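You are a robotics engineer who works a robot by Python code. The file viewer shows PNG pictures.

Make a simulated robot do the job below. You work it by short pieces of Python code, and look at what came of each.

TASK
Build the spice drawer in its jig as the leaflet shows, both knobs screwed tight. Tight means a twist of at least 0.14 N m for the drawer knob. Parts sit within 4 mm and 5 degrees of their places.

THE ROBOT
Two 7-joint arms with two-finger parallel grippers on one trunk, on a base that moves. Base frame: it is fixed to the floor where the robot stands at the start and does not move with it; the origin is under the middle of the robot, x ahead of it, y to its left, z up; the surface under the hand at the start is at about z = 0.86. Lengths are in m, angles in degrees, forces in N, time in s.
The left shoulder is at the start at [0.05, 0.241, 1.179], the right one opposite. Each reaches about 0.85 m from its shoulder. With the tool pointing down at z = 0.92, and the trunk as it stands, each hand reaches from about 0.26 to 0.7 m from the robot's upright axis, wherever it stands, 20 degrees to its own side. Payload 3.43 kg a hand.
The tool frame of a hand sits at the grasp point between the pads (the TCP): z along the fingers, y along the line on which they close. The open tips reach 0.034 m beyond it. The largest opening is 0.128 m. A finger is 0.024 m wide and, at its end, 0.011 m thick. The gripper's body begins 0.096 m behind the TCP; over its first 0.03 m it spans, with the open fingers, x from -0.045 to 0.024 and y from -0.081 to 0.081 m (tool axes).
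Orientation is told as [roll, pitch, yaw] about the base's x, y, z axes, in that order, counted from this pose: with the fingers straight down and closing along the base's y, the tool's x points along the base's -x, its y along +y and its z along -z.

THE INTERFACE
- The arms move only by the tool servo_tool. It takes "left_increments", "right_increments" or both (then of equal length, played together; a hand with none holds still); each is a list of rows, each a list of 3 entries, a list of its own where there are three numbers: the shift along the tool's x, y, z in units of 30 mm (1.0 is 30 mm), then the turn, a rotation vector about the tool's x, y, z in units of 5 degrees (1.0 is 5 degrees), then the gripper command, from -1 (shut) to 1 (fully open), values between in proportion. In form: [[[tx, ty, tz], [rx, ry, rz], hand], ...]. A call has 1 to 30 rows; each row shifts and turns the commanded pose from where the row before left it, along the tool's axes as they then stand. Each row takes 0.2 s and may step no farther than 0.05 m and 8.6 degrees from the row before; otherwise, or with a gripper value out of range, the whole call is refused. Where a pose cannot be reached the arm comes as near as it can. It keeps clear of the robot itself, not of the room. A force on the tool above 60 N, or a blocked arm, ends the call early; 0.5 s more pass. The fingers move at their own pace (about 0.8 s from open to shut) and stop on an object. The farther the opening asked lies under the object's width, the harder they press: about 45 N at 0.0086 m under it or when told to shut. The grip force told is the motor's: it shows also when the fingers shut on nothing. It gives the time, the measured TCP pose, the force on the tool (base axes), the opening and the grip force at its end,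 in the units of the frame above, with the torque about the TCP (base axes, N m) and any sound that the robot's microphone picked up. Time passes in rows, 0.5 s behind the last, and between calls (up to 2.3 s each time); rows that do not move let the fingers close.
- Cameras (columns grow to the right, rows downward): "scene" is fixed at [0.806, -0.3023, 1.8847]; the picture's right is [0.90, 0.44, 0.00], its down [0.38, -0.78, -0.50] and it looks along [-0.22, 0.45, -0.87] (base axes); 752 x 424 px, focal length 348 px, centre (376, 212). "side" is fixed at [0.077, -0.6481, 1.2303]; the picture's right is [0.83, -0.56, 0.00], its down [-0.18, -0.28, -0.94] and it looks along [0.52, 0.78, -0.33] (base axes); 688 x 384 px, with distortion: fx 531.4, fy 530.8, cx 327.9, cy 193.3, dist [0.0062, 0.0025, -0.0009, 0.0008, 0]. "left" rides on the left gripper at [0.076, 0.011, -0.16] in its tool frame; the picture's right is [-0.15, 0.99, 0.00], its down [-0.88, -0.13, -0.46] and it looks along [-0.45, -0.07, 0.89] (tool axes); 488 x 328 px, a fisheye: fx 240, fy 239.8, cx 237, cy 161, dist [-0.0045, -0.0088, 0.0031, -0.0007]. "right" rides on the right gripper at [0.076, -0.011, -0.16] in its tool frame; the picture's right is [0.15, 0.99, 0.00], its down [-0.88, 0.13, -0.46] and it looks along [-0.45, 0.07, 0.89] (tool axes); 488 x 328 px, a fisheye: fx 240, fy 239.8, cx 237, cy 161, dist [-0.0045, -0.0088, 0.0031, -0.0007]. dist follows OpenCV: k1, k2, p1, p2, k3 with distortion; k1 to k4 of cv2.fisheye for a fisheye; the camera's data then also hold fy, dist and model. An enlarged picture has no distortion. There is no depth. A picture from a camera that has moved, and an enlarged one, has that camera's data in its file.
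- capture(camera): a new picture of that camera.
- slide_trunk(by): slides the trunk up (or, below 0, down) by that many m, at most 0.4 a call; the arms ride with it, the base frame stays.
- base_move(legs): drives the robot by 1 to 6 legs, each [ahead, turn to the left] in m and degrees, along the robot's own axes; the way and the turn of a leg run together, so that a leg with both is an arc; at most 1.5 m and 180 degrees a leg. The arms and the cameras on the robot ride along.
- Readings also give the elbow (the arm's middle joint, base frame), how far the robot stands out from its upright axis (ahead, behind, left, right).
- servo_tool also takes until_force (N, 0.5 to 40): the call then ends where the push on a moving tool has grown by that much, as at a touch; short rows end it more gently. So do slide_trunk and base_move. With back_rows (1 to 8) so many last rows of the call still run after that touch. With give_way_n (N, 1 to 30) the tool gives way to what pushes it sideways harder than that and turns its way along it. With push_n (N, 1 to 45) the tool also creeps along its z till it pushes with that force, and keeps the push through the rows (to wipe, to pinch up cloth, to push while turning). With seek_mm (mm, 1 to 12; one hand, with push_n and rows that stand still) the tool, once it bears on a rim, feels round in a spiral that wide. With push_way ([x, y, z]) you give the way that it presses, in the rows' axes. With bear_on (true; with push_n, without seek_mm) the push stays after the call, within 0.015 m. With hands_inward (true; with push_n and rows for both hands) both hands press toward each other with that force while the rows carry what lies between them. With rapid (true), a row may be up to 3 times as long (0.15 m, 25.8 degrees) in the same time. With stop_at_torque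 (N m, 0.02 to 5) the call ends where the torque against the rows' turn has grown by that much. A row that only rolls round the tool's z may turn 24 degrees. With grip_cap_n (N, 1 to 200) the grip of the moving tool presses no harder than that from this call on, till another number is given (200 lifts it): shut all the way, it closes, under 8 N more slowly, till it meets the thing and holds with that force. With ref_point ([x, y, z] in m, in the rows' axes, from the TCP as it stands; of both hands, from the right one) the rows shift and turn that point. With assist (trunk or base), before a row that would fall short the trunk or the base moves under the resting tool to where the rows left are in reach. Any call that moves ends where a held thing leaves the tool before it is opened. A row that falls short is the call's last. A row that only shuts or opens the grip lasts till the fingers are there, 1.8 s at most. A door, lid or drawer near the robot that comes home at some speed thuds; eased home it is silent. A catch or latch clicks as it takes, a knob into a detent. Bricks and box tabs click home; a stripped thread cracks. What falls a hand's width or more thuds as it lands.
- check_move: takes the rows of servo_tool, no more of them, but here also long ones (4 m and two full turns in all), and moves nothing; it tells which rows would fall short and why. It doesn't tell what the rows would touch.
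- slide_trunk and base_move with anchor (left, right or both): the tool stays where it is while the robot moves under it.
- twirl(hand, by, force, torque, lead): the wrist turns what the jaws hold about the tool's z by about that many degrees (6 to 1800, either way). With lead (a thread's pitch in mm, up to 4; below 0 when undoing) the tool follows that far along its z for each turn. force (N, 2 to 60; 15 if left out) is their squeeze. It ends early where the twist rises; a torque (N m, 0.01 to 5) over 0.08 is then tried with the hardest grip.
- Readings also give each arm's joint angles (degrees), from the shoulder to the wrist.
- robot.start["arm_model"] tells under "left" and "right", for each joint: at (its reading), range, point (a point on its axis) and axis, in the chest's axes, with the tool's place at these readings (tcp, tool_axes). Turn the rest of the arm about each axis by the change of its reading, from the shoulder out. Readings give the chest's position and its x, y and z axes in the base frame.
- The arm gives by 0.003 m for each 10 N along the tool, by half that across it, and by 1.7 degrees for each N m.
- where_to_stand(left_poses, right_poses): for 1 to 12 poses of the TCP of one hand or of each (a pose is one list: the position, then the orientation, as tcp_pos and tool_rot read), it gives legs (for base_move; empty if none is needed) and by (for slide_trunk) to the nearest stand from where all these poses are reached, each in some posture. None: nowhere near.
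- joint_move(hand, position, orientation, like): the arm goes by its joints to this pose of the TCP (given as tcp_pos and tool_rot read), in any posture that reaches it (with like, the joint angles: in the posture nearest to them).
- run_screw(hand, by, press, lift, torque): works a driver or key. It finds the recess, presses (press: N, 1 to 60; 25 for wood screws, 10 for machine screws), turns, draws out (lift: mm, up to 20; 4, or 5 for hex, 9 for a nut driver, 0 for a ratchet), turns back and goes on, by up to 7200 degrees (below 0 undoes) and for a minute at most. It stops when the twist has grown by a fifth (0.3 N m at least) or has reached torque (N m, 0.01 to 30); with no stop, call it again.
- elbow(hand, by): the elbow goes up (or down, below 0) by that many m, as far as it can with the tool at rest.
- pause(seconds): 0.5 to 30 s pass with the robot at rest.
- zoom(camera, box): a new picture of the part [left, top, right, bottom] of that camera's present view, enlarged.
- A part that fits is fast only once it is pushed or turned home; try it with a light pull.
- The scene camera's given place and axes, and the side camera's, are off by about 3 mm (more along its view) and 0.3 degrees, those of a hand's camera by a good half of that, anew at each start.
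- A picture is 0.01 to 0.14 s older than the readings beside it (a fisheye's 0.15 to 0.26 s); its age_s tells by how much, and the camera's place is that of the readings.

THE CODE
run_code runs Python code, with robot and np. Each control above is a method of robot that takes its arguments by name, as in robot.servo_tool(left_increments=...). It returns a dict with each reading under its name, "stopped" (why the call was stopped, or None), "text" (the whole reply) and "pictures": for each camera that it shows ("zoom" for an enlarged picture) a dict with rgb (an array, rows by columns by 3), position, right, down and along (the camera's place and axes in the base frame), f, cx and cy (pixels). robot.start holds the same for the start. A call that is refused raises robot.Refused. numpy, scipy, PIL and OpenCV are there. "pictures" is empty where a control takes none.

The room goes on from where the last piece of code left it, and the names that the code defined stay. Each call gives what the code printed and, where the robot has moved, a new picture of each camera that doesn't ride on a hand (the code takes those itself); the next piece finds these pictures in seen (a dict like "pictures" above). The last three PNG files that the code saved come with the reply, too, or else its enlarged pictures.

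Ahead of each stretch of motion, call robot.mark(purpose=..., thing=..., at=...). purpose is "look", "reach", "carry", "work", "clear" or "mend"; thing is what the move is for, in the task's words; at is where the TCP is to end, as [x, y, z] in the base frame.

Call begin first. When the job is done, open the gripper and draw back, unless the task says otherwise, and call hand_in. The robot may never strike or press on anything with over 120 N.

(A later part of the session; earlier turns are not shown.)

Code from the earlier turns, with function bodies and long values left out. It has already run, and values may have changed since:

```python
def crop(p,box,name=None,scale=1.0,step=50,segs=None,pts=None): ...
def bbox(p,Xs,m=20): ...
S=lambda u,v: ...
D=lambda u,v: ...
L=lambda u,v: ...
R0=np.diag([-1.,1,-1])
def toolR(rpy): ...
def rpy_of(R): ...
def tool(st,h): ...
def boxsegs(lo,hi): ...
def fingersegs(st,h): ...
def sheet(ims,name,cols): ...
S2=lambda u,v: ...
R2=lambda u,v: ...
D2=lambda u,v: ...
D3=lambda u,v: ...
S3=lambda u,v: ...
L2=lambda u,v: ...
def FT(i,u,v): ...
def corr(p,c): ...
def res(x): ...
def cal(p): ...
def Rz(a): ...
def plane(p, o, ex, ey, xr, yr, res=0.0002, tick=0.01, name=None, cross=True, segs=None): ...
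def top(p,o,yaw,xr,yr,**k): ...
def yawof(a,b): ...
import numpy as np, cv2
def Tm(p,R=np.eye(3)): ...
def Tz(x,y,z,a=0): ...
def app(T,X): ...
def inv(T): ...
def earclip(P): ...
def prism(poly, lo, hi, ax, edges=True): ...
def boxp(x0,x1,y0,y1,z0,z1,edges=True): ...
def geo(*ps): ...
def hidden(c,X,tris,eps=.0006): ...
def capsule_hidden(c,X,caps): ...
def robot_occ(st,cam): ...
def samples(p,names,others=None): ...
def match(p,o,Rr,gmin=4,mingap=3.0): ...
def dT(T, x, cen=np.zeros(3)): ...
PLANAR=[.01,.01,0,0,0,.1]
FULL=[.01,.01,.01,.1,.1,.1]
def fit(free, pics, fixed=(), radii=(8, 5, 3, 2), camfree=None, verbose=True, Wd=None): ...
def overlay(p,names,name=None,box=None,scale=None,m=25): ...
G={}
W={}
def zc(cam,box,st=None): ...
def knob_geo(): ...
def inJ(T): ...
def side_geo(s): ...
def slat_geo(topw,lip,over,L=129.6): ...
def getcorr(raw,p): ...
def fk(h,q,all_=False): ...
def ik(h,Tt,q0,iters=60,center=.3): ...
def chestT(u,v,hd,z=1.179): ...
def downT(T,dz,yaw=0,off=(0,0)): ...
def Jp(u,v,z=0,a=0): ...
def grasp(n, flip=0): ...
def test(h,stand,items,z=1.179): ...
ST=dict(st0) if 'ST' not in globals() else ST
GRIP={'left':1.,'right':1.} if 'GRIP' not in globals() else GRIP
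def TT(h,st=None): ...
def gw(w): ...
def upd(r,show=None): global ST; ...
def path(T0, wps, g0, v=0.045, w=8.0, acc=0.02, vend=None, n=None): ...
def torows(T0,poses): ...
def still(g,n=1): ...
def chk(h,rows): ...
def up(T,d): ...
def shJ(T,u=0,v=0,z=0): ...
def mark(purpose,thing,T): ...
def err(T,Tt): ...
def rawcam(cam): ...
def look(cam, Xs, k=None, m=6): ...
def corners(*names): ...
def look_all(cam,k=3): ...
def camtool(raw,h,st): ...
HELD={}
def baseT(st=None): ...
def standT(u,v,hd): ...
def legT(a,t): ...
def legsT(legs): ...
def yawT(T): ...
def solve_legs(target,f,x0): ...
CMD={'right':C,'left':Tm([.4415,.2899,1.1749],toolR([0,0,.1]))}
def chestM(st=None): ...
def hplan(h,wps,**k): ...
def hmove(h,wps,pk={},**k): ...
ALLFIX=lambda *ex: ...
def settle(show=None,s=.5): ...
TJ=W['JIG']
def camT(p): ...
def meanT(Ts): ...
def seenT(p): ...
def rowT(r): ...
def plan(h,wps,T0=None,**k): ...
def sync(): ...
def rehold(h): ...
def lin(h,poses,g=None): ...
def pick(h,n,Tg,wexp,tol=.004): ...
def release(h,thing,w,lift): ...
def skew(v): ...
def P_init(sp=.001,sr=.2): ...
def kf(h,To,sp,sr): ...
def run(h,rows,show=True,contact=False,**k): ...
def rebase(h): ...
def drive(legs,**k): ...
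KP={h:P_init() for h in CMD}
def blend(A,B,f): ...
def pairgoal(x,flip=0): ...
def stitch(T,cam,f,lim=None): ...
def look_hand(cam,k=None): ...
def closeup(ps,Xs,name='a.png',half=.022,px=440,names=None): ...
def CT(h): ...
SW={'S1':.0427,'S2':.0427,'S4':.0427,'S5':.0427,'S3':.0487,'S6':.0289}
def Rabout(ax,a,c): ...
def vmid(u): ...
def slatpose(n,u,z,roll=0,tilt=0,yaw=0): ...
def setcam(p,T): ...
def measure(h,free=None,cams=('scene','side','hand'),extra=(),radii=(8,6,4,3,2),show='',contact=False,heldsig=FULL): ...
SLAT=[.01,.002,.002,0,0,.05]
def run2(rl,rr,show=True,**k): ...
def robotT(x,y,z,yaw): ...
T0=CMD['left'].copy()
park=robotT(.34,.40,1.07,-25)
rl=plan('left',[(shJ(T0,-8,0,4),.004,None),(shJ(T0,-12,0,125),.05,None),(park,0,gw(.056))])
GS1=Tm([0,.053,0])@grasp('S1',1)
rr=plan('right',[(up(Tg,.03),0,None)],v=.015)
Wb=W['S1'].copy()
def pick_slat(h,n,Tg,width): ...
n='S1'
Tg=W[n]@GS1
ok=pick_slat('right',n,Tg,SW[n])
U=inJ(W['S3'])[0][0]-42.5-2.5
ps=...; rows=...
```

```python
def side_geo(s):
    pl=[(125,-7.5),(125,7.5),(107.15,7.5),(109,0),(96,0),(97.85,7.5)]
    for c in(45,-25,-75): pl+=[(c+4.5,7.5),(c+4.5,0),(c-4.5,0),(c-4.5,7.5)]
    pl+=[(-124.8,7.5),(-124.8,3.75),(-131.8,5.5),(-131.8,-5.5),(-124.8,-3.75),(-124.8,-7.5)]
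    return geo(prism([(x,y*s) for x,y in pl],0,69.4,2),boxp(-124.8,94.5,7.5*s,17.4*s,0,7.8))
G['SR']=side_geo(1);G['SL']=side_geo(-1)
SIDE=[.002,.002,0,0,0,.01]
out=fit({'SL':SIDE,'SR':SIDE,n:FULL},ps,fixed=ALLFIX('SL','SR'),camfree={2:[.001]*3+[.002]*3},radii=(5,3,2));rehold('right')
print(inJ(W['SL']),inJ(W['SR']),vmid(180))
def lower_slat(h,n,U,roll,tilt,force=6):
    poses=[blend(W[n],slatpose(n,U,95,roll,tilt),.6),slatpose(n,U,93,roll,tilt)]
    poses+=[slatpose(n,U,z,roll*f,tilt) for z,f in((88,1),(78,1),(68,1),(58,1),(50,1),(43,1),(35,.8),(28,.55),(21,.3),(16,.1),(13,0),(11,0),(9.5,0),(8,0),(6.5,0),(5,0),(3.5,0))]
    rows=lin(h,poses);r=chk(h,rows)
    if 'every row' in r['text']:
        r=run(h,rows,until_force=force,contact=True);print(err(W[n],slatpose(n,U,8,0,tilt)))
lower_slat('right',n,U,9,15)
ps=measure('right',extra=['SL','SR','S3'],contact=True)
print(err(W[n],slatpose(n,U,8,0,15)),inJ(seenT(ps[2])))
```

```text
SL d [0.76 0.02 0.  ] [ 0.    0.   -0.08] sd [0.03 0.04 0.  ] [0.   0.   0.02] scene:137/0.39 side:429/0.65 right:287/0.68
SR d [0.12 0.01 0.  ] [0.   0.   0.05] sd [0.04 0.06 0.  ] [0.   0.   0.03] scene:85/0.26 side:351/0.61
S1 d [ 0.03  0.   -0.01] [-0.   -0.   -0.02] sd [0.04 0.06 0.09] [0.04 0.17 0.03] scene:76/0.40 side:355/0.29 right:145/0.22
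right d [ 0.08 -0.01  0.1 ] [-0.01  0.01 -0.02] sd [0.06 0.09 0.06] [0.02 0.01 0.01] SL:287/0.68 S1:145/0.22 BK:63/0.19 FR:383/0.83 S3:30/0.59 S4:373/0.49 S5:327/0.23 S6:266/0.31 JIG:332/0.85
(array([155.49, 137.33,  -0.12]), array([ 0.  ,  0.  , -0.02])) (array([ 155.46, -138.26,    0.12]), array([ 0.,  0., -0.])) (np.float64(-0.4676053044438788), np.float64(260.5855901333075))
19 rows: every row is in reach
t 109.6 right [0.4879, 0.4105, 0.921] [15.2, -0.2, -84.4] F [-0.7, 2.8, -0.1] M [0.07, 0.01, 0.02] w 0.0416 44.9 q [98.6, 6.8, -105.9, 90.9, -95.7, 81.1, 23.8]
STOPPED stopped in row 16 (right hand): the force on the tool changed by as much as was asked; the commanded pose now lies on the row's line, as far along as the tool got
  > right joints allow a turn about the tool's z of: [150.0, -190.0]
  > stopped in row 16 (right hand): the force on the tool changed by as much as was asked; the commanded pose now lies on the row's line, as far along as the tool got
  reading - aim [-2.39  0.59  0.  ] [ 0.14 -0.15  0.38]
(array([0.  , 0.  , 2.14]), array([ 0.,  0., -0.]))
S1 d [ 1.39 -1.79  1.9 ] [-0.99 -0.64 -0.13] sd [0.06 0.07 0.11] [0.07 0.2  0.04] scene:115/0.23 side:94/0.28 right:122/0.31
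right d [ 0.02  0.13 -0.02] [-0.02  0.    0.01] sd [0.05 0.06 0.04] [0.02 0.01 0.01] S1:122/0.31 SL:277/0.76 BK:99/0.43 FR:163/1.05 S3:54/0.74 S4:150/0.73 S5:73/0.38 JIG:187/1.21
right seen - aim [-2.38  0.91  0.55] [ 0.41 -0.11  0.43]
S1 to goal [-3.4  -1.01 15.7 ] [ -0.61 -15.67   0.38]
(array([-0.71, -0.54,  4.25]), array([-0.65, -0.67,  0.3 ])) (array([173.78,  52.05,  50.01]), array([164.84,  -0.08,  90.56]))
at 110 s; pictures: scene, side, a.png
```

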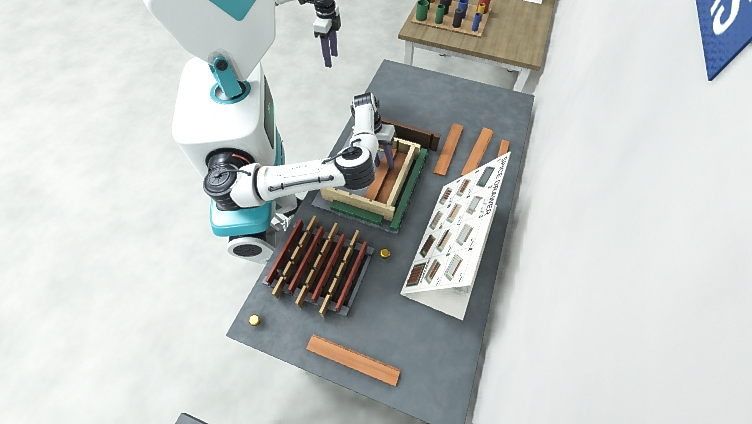

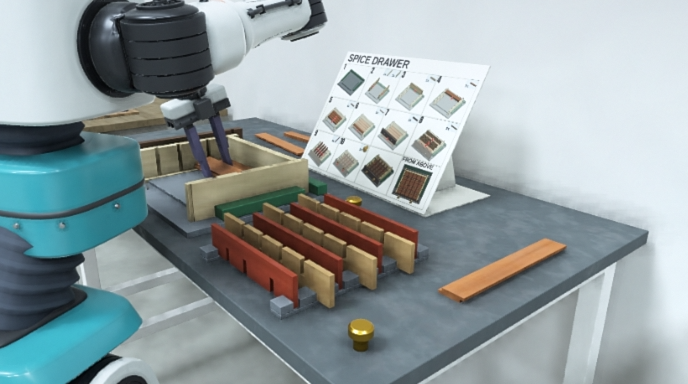

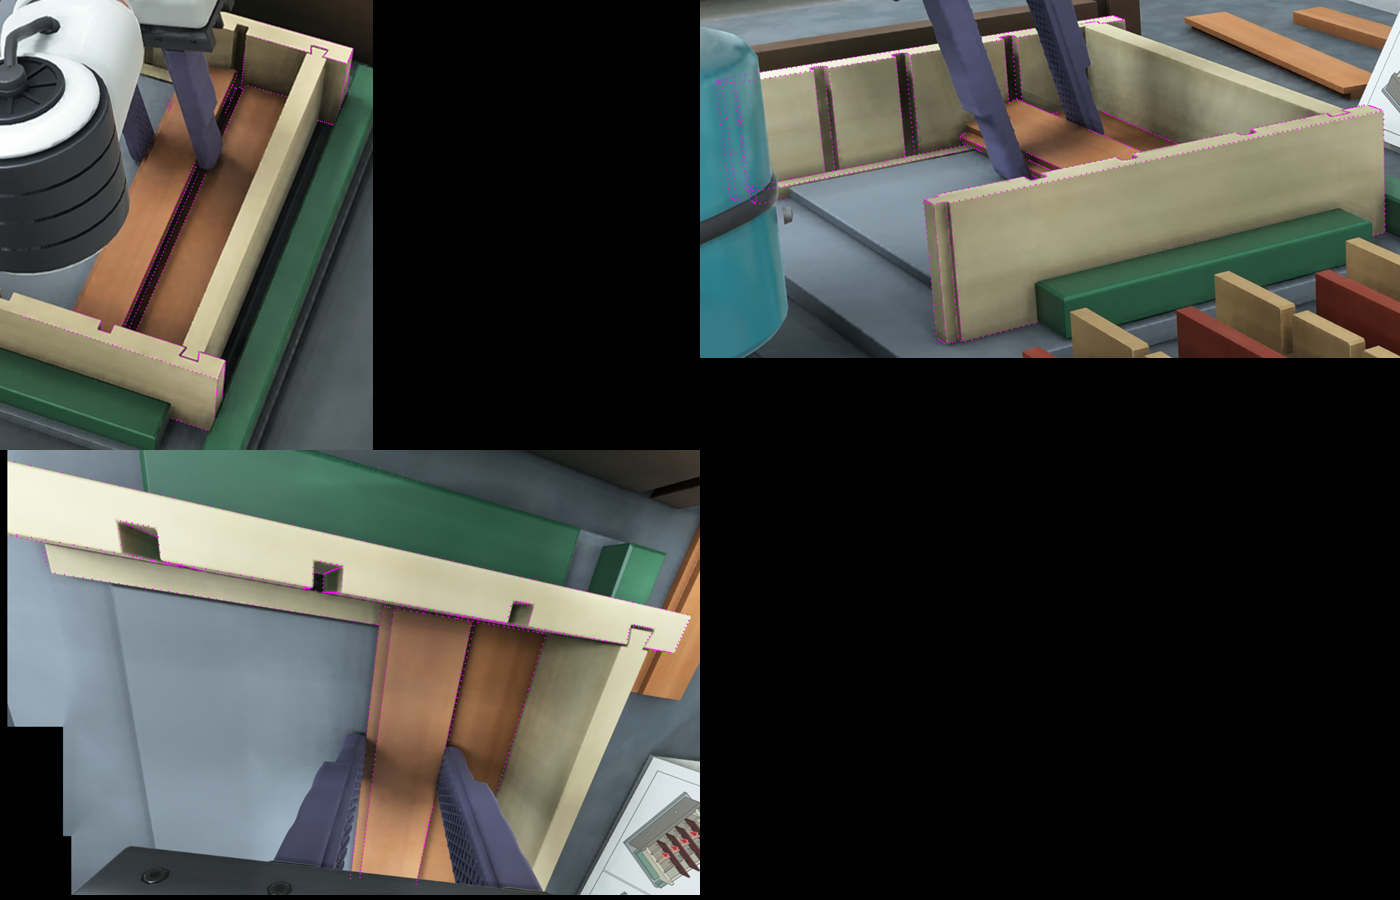

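```python
poses=[shJ(blend(W[n],slatpose(n,U-.5,11,0,15),.6),0,.1,0)]+[shJ(slatpose(n,U-.5,z,0,15),0,.2,0) for z in(10.5,9,7.7,6.4,5.1,3.8)]
r=run('right',lin('right',poses),until_force=4,contact=True)
ps=measure('right',extra=['SL','SR','S3'],contact=True)
print(err(W[n],slatpose(n,U,8,0,15)),inJ(seenT(ps[2])))
def tips(T,w): 
    return [np.round(app(inv(TJ)@T,[0,s*w/2,.0345])*1000,1) for s in(1,-1)]
print(tips(seenT(ps[2]),.0427))
```

```text
t 111.7 right [0.4896, 0.4097, 0.9201] [14.5, 0.1, -84.9] F [0.1, -0.3, 0.7] M [0.05, 0.07, 0.07] w 0.0416 45.0 q [98.3, 7.1, -105.7, 90.6, -95.5, 80.9, 23.6]
STOPPED stopped in row 5 (right hand): the force on the tool changed by as much as was asked; the commanded pose now lies on the row's line, as far along as the tool got
  > right joints allow a turn about the tool's z of: [150.0, -190.0]
  > stopped in row 5 (right hand): the force on the tool changed by as much as was asked; the commanded pose now lies on the row's line, as far along as the tool got
  reading - aim [-1.56 -0.94 -0.  ] [-0.21 -0.12  0.18]
S1 d [ 2.07 -1.15 -0.29] [-0.45  0.11 -0.41] sd [0.05 0.07 0.12] [0.07 0.2  0.04] scene:118/0.22 side:86/0.31 right:112/0.29
right d [-0.01  0.03 -0.02] [-0. -0.  0.] sd [0.05 0.06 0.04] [0.02 0.01 0.01] S1:112/0.29 SL:246/0.74 BK:99/0.51 FR:151/1.00 S3:59/0.74 S4:153/0.73 S5:61/0.37 JIG:185/1.19
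right seen - aim [-2.06  0.27 -0.19] [-0.24 -0.12  0.18]
S1 to goal [-3.09 -1.28 13.65] [ -0.7  -14.97  -0.14]
(array([-0.4 , -0.81,  2.19]), array([-0.68,  0.03, -0.23])) (array([174.9 ,  52.  ,  48.37]), array([165.5 ,  -0.08,  90.01]))
[array([204.2,  52. ,  20.3]), array([162.9,  52. ,   9.6])]
at 112 s; pictures: scene, side, a.png
```

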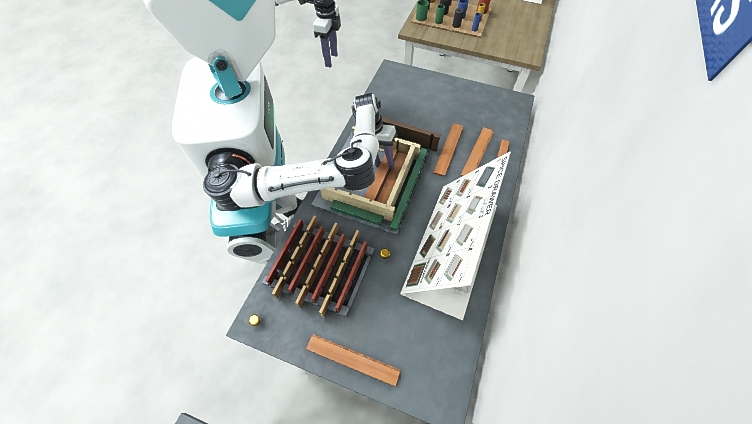

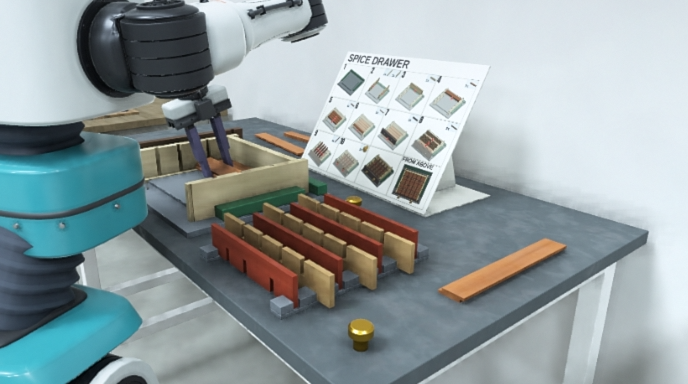

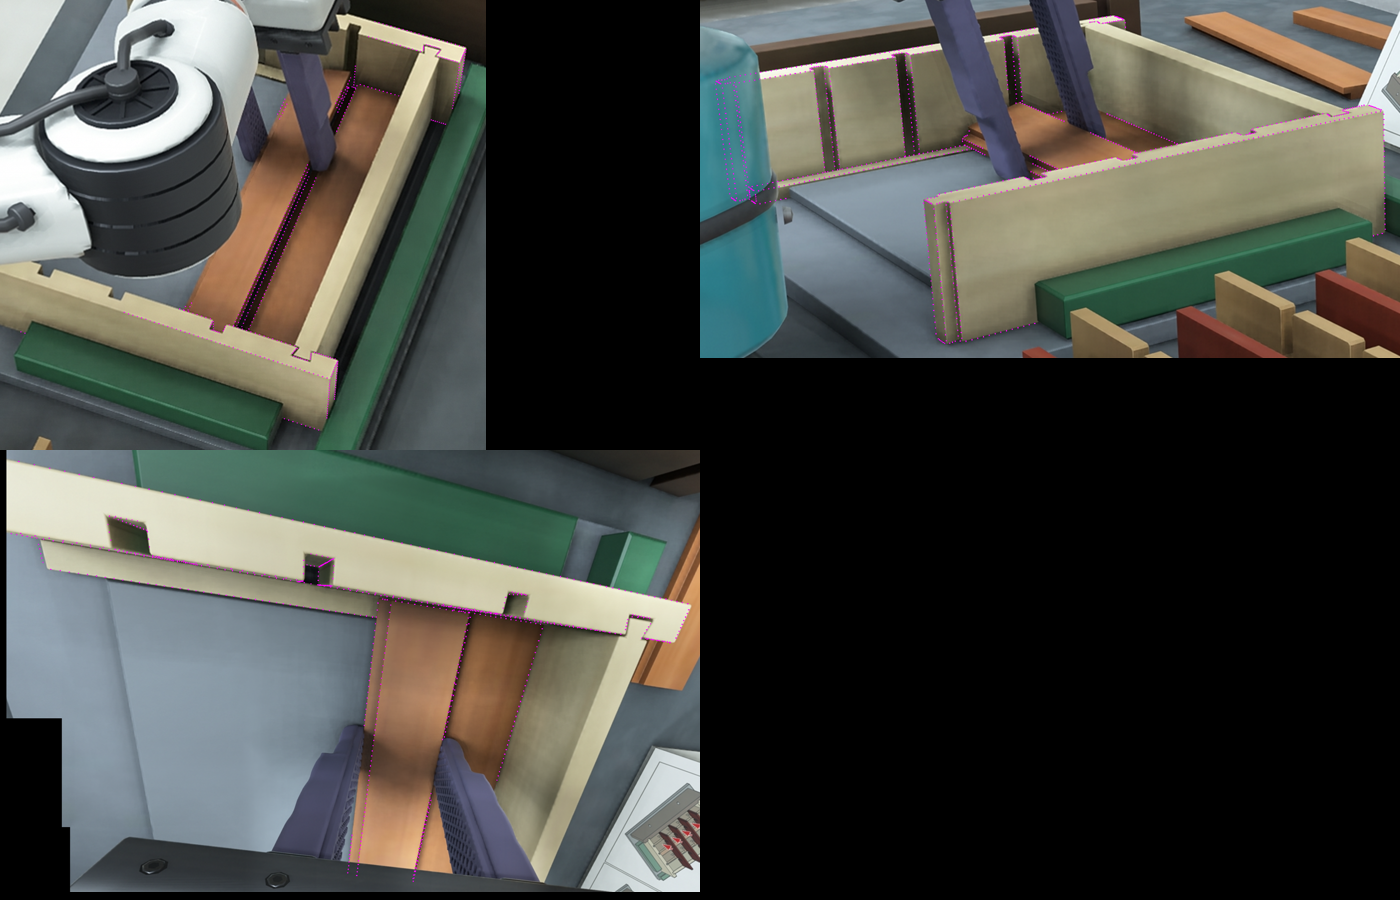

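```python
def lay_and_snug(h,n,U,thing,dv=0):
    T0=CMD[h].copy();g=gw(SW[n]+.005);HELD.pop(h)
    mark('work',thing,shJ(T0,5,dv,.8))
    r=run(h,still(g)+torows(T0,[(shJ(T0,0,dv,1.0),g)]),contact=True)
    T0=CMD[h].copy()
    r=run(h,torows(T0,[(shJ(T0,u,0,0),g) for u in(1.5,3,4.5,6,7.5,9,10.5,12)]),until_force=4,contact=True)
    print('pushed',err(CMD[h],T0)[0])
    W[n]=slatpose(n,U+2.5,8)
lay_and_snug('right',n,U,'middle floor slat')
ps=measure('right',free={n:SLAT,'S3':SLAT},extra=['SL','SR'],contact=True)
print(inJ(W['S3']),inJ(W[n]),tips(seenT(ps[2]),.0477))
```

```text
t 113.7 right [0.4898, 0.409, 0.9216] [14.5, 0.1, -84.9] F [-0.4, 0.2, -0.9] M [-0.03, 0.0, -0.01] w 0.0474 0.0 q [98.4, 7.4, -105.6, 91.1, -95.4, 81.0, 23.8]
  > right joints allow a turn about the tool's z of: [150.0, -190.0]
  reading - aim [-1.43 -1.65  0.5 ] [-0.21 -0.12  0.18]
t 115.4 right [0.4939, 0.4097, 0.9218] [14.1, 0.0, -84.9] F [-1.7, 0.6, -0.2] M [0.0, 0.07, -0.03] w 0.0475 0.8 q [98.2, 7.8, -105.5, 90.3, -95.1, 80.9, 22.6]
STOPPED stopped in row 6 (right hand): the force on the tool changed by as much as was asked; the commanded pose now lies on the row's line, as far along as the tool got
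  > right joints allow a turn about the tool's z of: [150.0, -190.0]
  > stopped in row 6 (right hand): the force on the tool changed by as much as was asked; the commanded pose now lies on the row's line, as far along as the tool got
  reading - aim [ 0.   -1.32  0.7 ] [-0.31  0.28  0.18]
pushed [ 2.72 -0.   -0.  ]
S1 d [-1.93 -0.07 -0.11] [ 0.   0.  -0.8] sd [0.07 0.1  0.09] [0.   0.   0.04] scene:24/0.23 side:46/0.61 right:197/0.33
S3 d [-0.17 -0.24  0.09] [ 0.   0.  -0.2] sd [0.11 0.17 0.12] [0.   0.   0.08] scene:9/0.19 side:25/0.21 right:75/0.47
right d [-0.05  0.07  0.01] [-0.02 -0.   -0.01] sd [0.05 0.06 0.04] [0.02 0.01 0.01] S1:197/0.33 S3:75/0.47 SL:299/0.80 BK:88/0.52 FR:146/0.94 S4:159/0.72 S5:46/0.50 JIG:184/1.28
right seen - aim [-0.52 -1.19  0.15] [-0.2   0.26  0.16]
S1 to goal [-0.66 -0.37  0.29] [ 0.   0.  -0.8]
S3 to goal [ 0.58 -1.1   0.47] [ 0.    0.   -0.18]
(array([250.58,  -1.1 ,   8.07]), array([ 0.  ,  0.  , -0.18])) (array([206.34,  -0.37,   7.89]), array([ 0. ,  0. , -0.8])) [array([210.7,  50.6,  22.1]), array([164.4,  50.6,  10.4])]
at 116 s; pictures: scene, side, a.png
```

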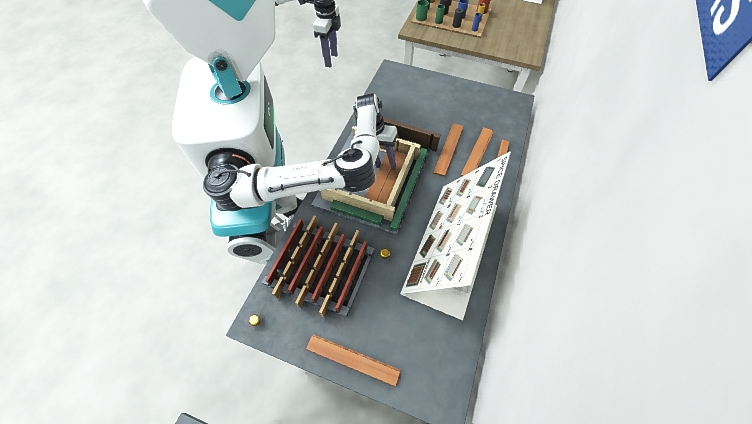

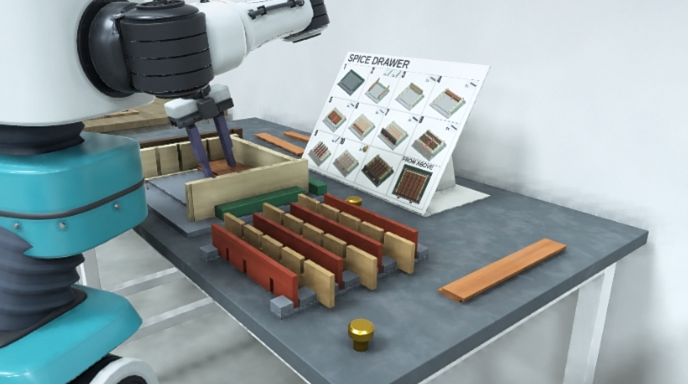

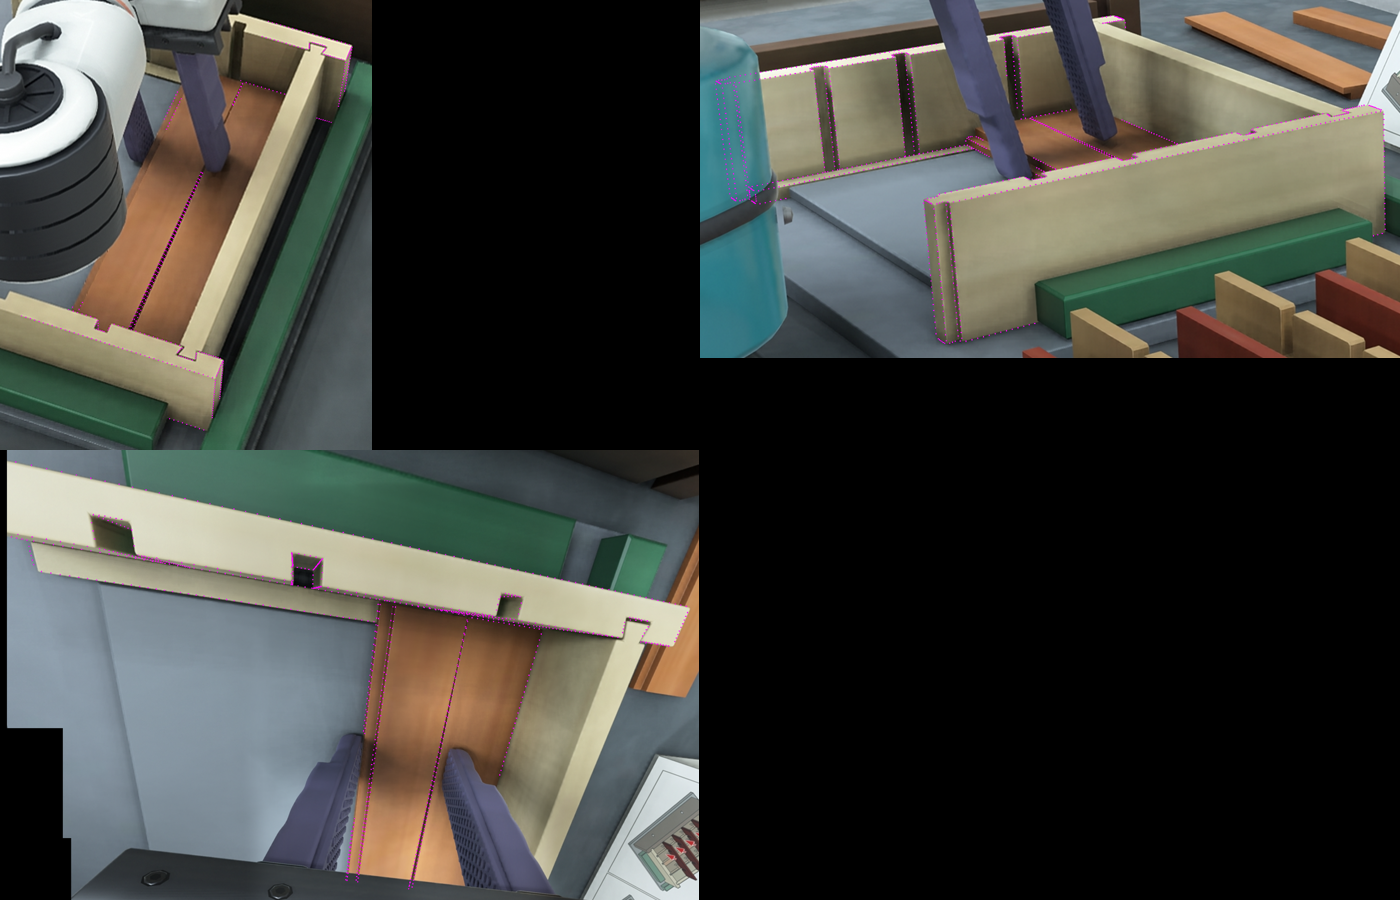

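```python
T0=CMD['right'].copy()
mark('work','middle floor slat',shJ(T0,-4,-105,0))
rows=plan('right',[(shJ(T0,-5,0,0),.003,None),(shJ(T0,-5,-105,0),0,None)],v=.03,acc=.012)
r=run('right',rows,contact=True)
ps=measure('right',free={n:SLAT,'S3':SLAT,'SR':SIDE},extra=['SL','SR'],show='--c')
print(inJ(W['S3']),inJ(W[n]),tips(seenT(ps[2]),.0477))
closeup([ps[2]],[app(TJ,[.2,s*.13,.018]) for s in(1,-1)],half=.03,px=600)
```

```text
t 117.5 right [0.4998, 0.3031, 0.9218] [14.5, 0.3, -84.9] F [0.5, -0.7, 0.7] M [0.0, 0.0, -0.03] w 0.0473 0.0 q [101.1, 25.5, -107.9, 114.8, -99.3, 80.6, 29.6]
  > right joints allow a turn about the tool's z of: [140.0, -200.0]
  reading - aim [ 1.41 -3.02  0.7 ] [-0.01 -0.12  0.18]
S1 d [ 0.12 -0.9   0.09] [0.   0.   0.03] sd [0.05 0.14 0.07] [0.   0.   0.03] scene:13/0.14 side:138/0.55 right:354/0.46
S3 d [ 0.17  0.16 -0.02] [0.   0.   0.13] sd [0.11 0.2  0.14] [0.   0.   0.04] scene:9/0.17 side:28/0.14 right:155/0.66
SR d [0.07 0.19 0.  ] [ 0.    0.   -0.06] sd [0.04 0.06 0.  ] [0.   0.   0.03] scene:38/0.26 side:346/0.61 right:39/1.20
right d [ 0.03 -0.1  -0.06] [ 0.04 -0.01  0.02] sd [0.11 0.18 0.09] [0.04 0.02 0.01] S1:354/0.46 S3:155/0.66 SR:39/1.20 BK:121/0.28 S4:76/0.69 JIG:83/1.15
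right seen - aim [-0.06 -1.39  0.77] [-0.19  0.07  0.12]
S1 to goal [-0.62 -1.27  0.38] [ 0.    0.   -0.77]
S3 to goal [ 0.76 -0.96  0.45] [ 0.    0.   -0.04]
SR to goal [ 0.04 -0.18  0.02] [ 0.    0.   -0.06]
(array([250.76,  -0.96,   8.05]), array([ 0.  ,  0.  , -0.04])) (array([206.38,  -1.27,   7.98]), array([ 0.  ,  0.  , -0.77])) [array([206.3, -54.6,  22.8]), array([160. , -54.6,  11. ])]
at 118 s; pictures: scene, side, c.png, a.png
```

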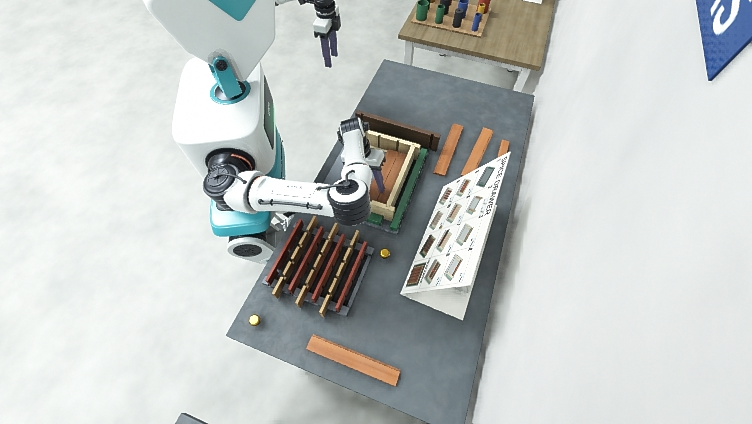

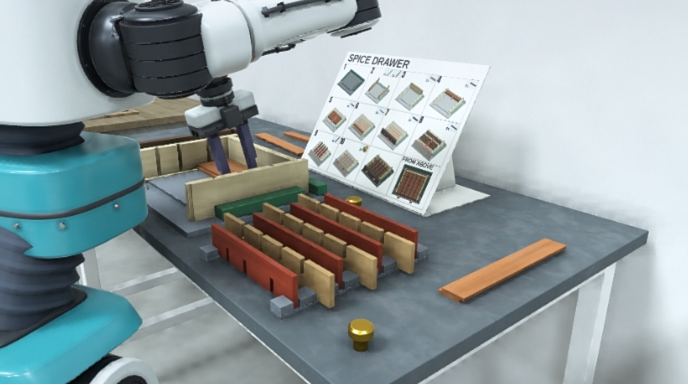

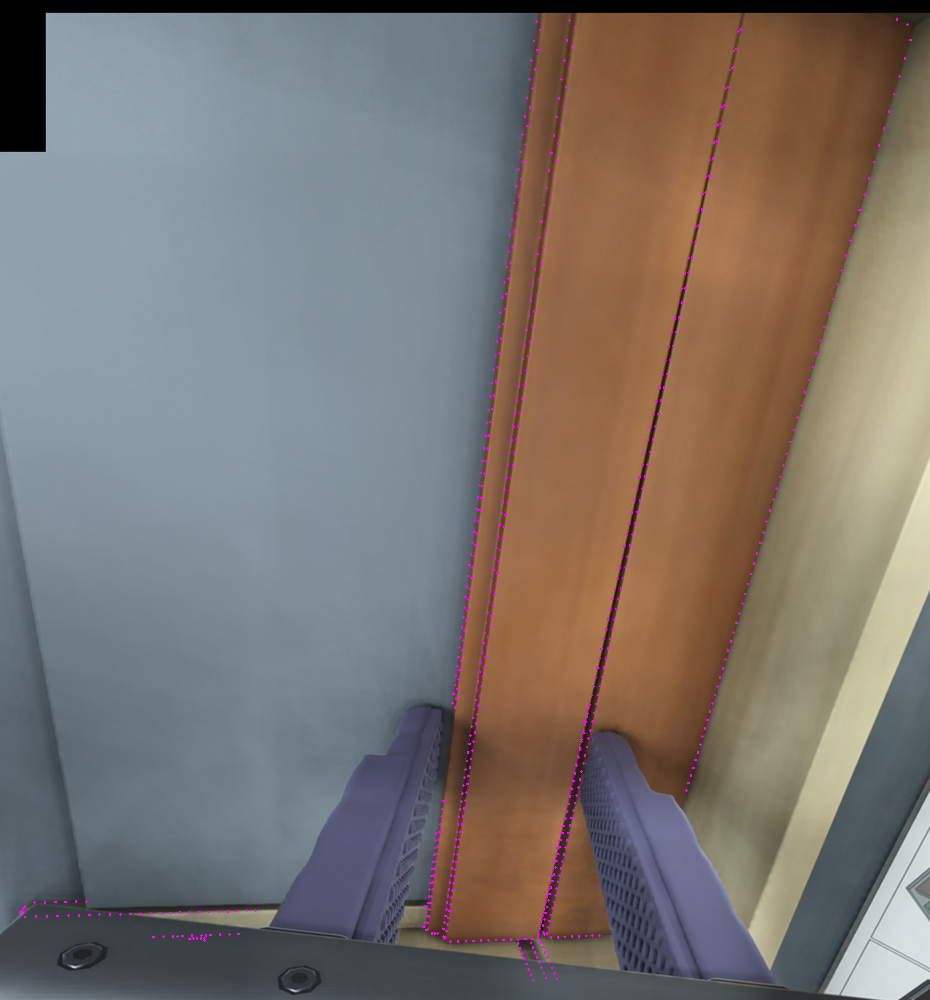

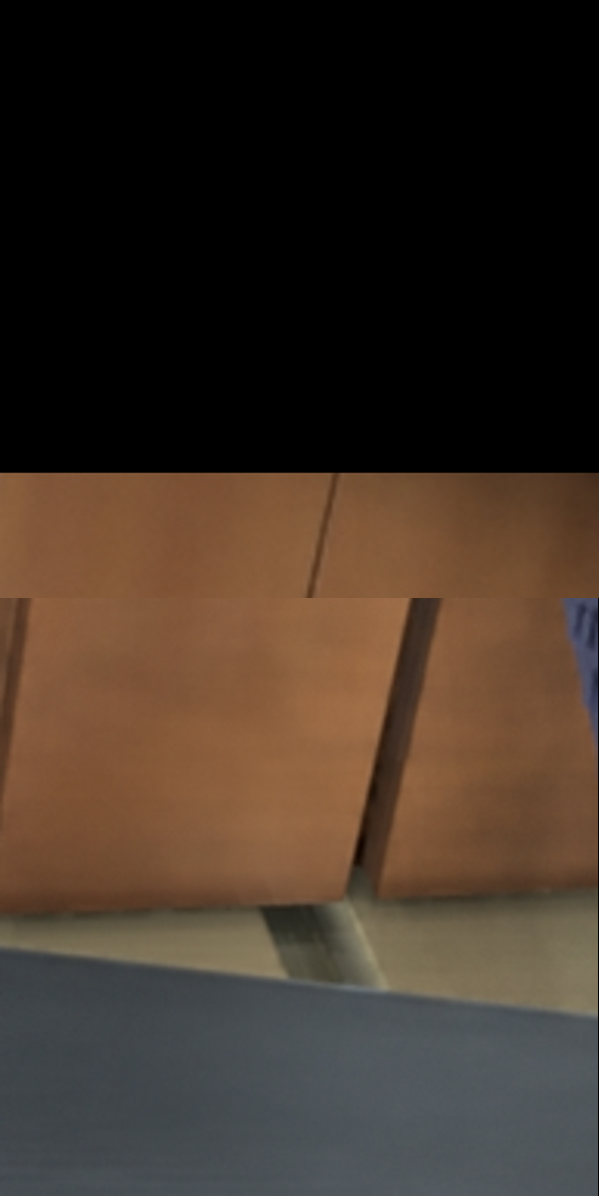

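```python
T0=CMD['right'].copy();g=GRIP['right']
rows=torows(T0,[(shJ(T0,u,v,-1.0),g) for u,v in((1.5,.5),(2.8,1.5),(3.4,3),(3.9,4.5),(4.5,6),(5.4,7),(6.5,7.5),(7.7,7.8),(9,8),(10.3,8))])
r=run('right',rows,until_force=5,contact=True);print(err(CMD['right'],T0))
ps=measure('right',free={n:SLAT,'S3':SLAT},extra=['SL','SR'],show='---',contact=True)
print(inJ(W['S3']),inJ(W[n]),tips(seenT(ps[2]),.0477))
closeup([ps[2]],[app(TJ,[.2,s*.13,.018]) for s in(-1,)],half=.03,px=600)
```

```text
t 120.6 right [0.5046, 0.3129, 0.9211] [14.1, 0.2, -84.8] F [-2.2, 0.1, 0.2] M [0.0, 0.06, -0.02] w 0.0474 0.5 q [100.6, 24.5, -107.6, 112.2, -98.9, 80.5, 28.1]
STOPPED stopped in row 10 (right hand): the force on the tool changed by as much as was asked; the commanded pose now lies on the row's line, as far along as the tool got
  > right joints allow a turn about the tool's z of: [150.0, -200.0]
  > stopped in row 10 (right hand): the force on the tool changed by as much as was asked; the commanded pose now lies on the row's line, as far along as the tool got
  reading - aim [ 0.   -1.52  0.37] [-0.1   0.27  0.27]
(array([ 7.11,  8.  , -1.  ]), array([0., 0., 0.]))
S1 d [ 1.68  1.6  -0.05] [0.   0.   0.82] sd [0.06 0.16 0.07] [0.   0.   0.04] scene:12/0.30 side:143/0.59 right:270/0.53
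S3 d [ 0.39  0.03 -0.11] [0.   0.   0.14] sd [0.14 0.12 0.12] [0.   0.   0.09] scene:9/0.24 side:27/0.11 right:70/0.29
right d [ 0.23 -0.05  0.32] [-0.01 -0.01  0.02] sd [0.11 0.25 0.11] [0.05 0.03 0.02] S1:270/0.53 S3:70/0.29 SR:4/0.32 BK:115/0.34 S4:101/0.63 JIG:65/0.41
right seen - aim [-1.11 -1.78 -0.19] [-0.13  0.24  0.27]
S1 to goal [1.2  0.17 0.33] [0.   0.   0.05]
S3 to goal [ 1.15 -0.96  0.34] [0.   0.   0.09]
(array([251.15,  -0.96,   7.94]), array([0.  , 0.  , 0.09])) (array([208.2 ,   0.17,   7.93]), array([0.  , 0.  , 0.05])) [array([212.2, -47.1,  21.4]), array([165.9, -47.1,   9.7])]
at 121 s; pictures: scene, side, a.png
```

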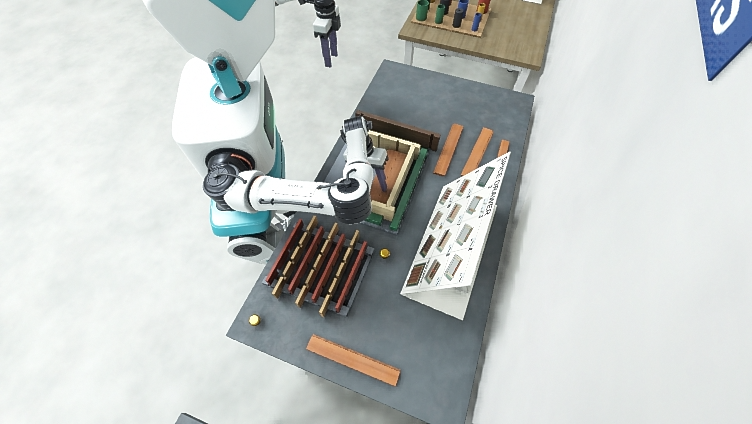

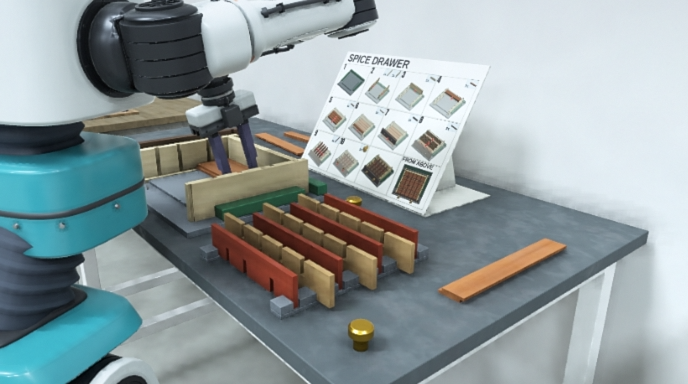

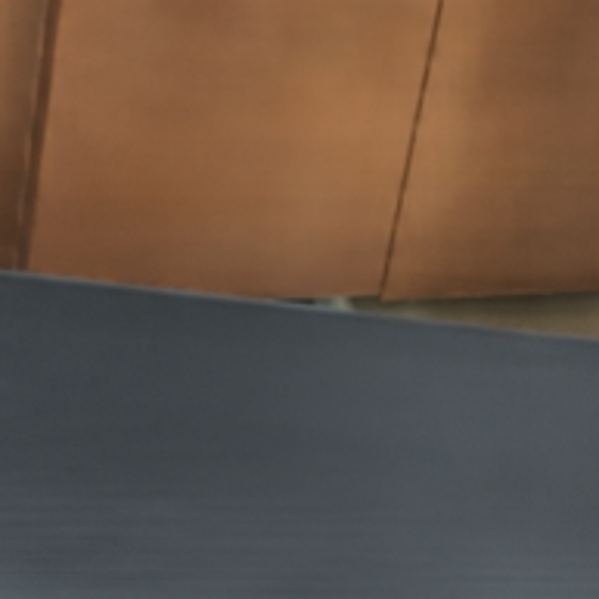

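```python
n='S2';GS=grasp(n,1);Tg=W[n]@GS;T0=CMD['right'].copy()
mark('reach','middle floor slat',Tg)
rows=plan('right',[(shJ(T0,-4,0,5),.004,None),(shJ(T0,-10,0,105),.04,gw(.056)),(up(Tg,.125),.06,None),(up(Tg,.03),0,None)])
r=chk('right',rows)
if 'every row' in r['text']:
    r=run('right',rows)
    Wb=W[n].copy()
    ps=measure('right',free={n:PLANAR,'S1':SLAT,'S3':SLAT,'SL':SIDE,'SR':SIDE},show='a-c')
    print(err(W[n],Wb),err(seenT(ps[2]),Tg),vmid(150))
```

```text
19 rows: every row is in reach
t 125.3 right [0.6911, -0.2064, 0.9235] [0.2, -0.2, -174.9] F [0.8, 0.2, 0.7] M [0.01, -0.01, -0.01] w 0.0556 0.0 q [109.4, 103.9, -107.8, 91.4, -94.7, 91.4, 17.8]
  > right joints allow a turn about the tool's z of: [150.0, -190.0]
  reading - aim [ 1.28  0.42 -1.  ] [-0.2   0.2  -0.01]
S2 d [-0.   -0.05  0.  ] [ 0.    0.   -0.02] sd [0.05 0.04 0.  ] [0.   0.   0.02] scene:14/0.17 side:225/0.21 right:244/0.26
S1 d [-0.46  0.01  0.03] [ 0.    0.   -0.03] sd [0.1  0.24 0.09] [0.   0.   0.07] scene:164/0.20 side:148/0.49
S3 d [-0.26 -0.25  0.37] [0.   0.   0.56] sd [0.54 0.52 0.2 ] [0.  0.  0.3] scene:8/0.29 side:54/0.59
SL d [0.01 0.01 0.  ] [0.   0.   0.02] sd [0.03 0.05 0.  ] [0.   0.   0.04] scene:492/0.53 side:444/0.61
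SR d [-0.05 -0.17  0.  ] [0.   0.   0.04] sd [0.03 0.05 0.  ] [0.   0.   0.03] scene:282/0.35 side:349/0.55
right d [ 0.04 -0.03 -0.04] [ 0.01 -0.   -0.01] sd [0.31 0.41 0.18] [0.09 0.07 0.04] S2:244/0.26 L4:87/0.59
right seen - aim [ 1.07 -0.32 -0.79] [-0.27  0.13  0.03]
S2 to goal [ 150.08 -602.6   -19.64] [  0.   0. -90.]
S1 to goal [0.74 0.22 0.36] [0.   0.   0.02]
S3 to goal [ 0.87 -1.19  0.71] [0.   0.   0.66]
SL to goal [ 0.   -0.56 -0.22] [0. 0. 0.]
SR to goal [-0.02 -0.34  0.02] [ 0.    0.   -0.03]
(array([-0.  , -0.05,  0.  ]), array([ 0.  ,  0.  , -0.02])) (array([ 1.76, -0.3 , 28.95]), array([-0.27,  0.14,  0.03])) (np.float64(-0.4494737700443636), np.float64(260.5838708107534))
at 126 s; pictures: scene, side, a.png, c.png
```

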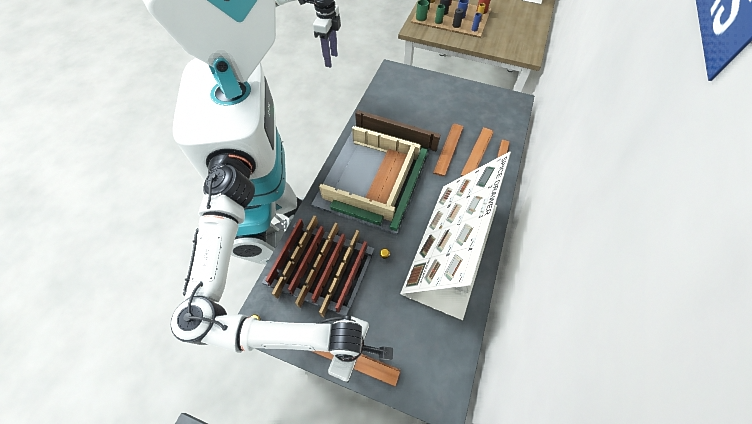

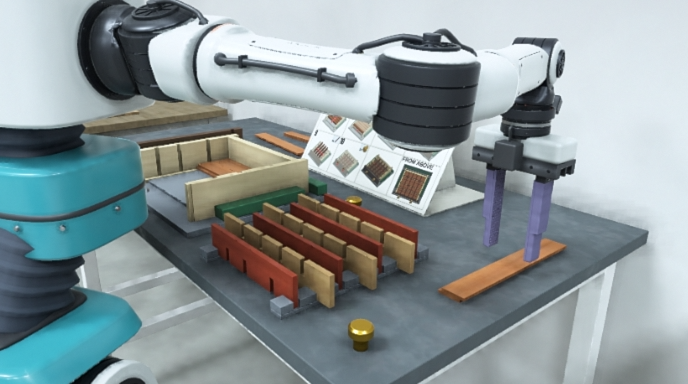

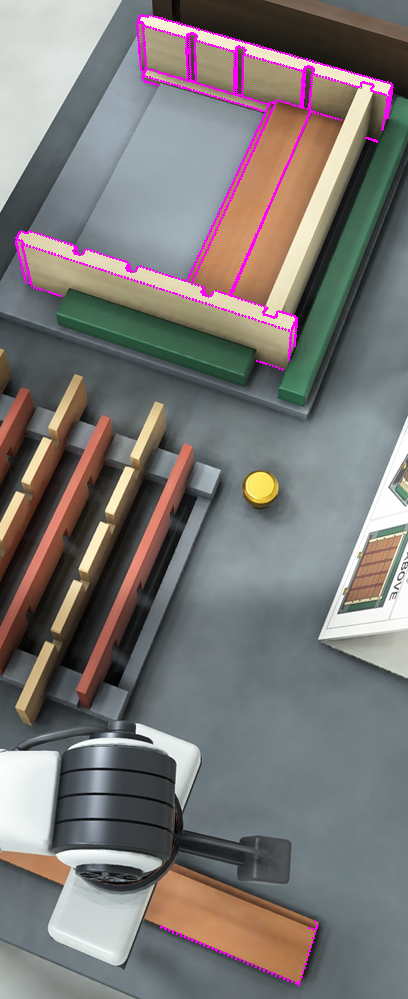

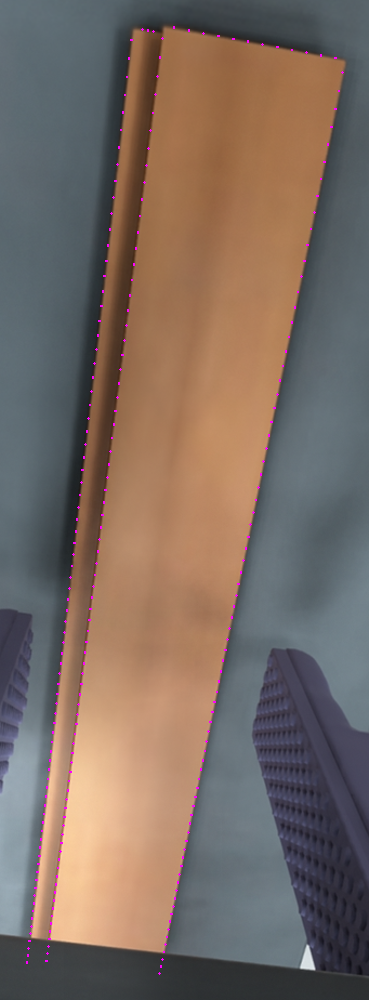

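```python
W['S3']=slatpose('S3',250.8,8);W['S1']=slatpose('S1',208.0,8)
Tg=W[n]@GS
ok=pick_slat('right',n,Tg,SW[n])
U=208.0-36.7-2.0
if ok:
    mark('carry','middle floor slat',slatpose(n,U,8,0,15)@GS)
    wps=[(up(W[n],.115),.05),(Jp(250,-420,112,-60),.08),(Jp(200,-220,122,-15)@Rabout('x',4,[0,0,0]),.08),(slatpose(n,U,120,8,15),.02),(slatpose(n,U,95,8,15),0)]
    rows=hplan('right',wps);r=chk('right',rows)
    if 'every row' in r['text']:
        r=run('right',rows)
        ps=measure('right',extra=['SL','SR'])
        print(err(W[n],slatpose(n,U,95,8,15)));print(inv(W[n])@seenT(ps[2]))
```

```text
t 126.7 right [0.6907, -0.2088, 0.9012] [0.2, -0.2, -174.9] F [0.4, -0.6, 0.3] M [0.03, 0.01, -0.02] w 0.0556 0.1 q [113.5, 104.6, -114.9, 91.1, -95.9, 88.3, 17.4]
  > right joints allow a turn about the tool's z of: [150.0, -190.0]
  reading - aim [ 0.67 -1.88 -0.3 ] [-0.2   0.2   0.01]
t 128.7 right [0.6904, -0.209, 0.8946] [0.2, -0.1, -174.9] F [-0.6, 0.1, 0.3] M [0.03, 0.03, 0.02] w 0.0556 0.0 q [112.7, 104.5, -115.7, 91.2, -95.7, 86.6, 17.6]
STOPPED stopped in row 7 (right hand): the force on the tool changed by as much as was asked; the commanded pose now lies on the row's line, as far along as the tool got
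  > right joints allow a turn about the tool's z of: [150.0, -190.0]
  > stopped in row 7 (right hand): the force on the tool changed by as much as was asked; the commanded pose now lies on the row's line, as far along as the tool got
  reading - aim [ 0.35 -2.05  0.  ] [-0.2   0.1   0.01]
touch at (array([-0. ,  0. ,  0.1]), array([-0.,  0.,  0.]))
t 130.2 right [0.6904, -0.2079, 0.8941] [0.2, -0.1, -174.9] F [1.3, 0.0, 0.8] M [-0.01, 0.0, 0.0] w 0.0414 44.9 q [112.6, 104.4, -115.7, 91.1, -95.7, 86.5, 17.6]
  > right joints allow a turn about the tool's z of: [150.0, -190.0]
  reading - aim [ 0.45 -0.96 -0.5 ] [-0.2   0.1   0.01]
grip 0.0414
20 rows: every row is in reach
t 134.5 right [0.4574, 0.3502, 1.0038] [15.1, 7.7, -82.7] F [-0.5, -0.5, -0.7] M [-0.02, -0.03, 0.01] w 0.0414 45.2 q [110.7, 20.2, -101.3, 115.0, -91.0, 79.7, 32.8]
  > right joints allow a turn about the tool's z of: [140.0, -200.0]
  reading - aim [-0.08 -0.88 -2.27] [-0.03  0.04  0.12]
S2 d [-0.37 -0.43 -0.51] [0.09 0.18 0.16] sd [0.04 0.06 0.08] [0.03 0.15 0.03] scene:46/0.25 side:359/0.33 right:171/0.44
right d [ 0.07 -0.02 -0.02] [0.01 0.   0.01] sd [0.06 0.09 0.06] [0.02 0.01 0.01] S2:171/0.44 SR:2/1.68 SL:371/0.88 BK:144/0.40 FR:247/0.83 S1:1/0.72 S3:51/0.68 S4:209/0.48 S5:192/0.31 S6:106/
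right seen - aim [-1.56 -0.64 -0.77] [-0.    0.13  0.16]
S2 to goal [-4.32 -0.72 97.14] [  8.11 -14.66   1.33]
(array([-2.15, -0.93, -1.36]), array([0.12, 0.29, 0.32]))
[[ 0.0017  1.      0.0032 -0.0212]
 [ 1.     -0.0016 -0.0028  0.0004]
 [-0.0028  0.0032 -1.      0.0347]
 [ 0.      0.      0.      1.    ]]
at 135 s; pictures: scene, side, a.png
```

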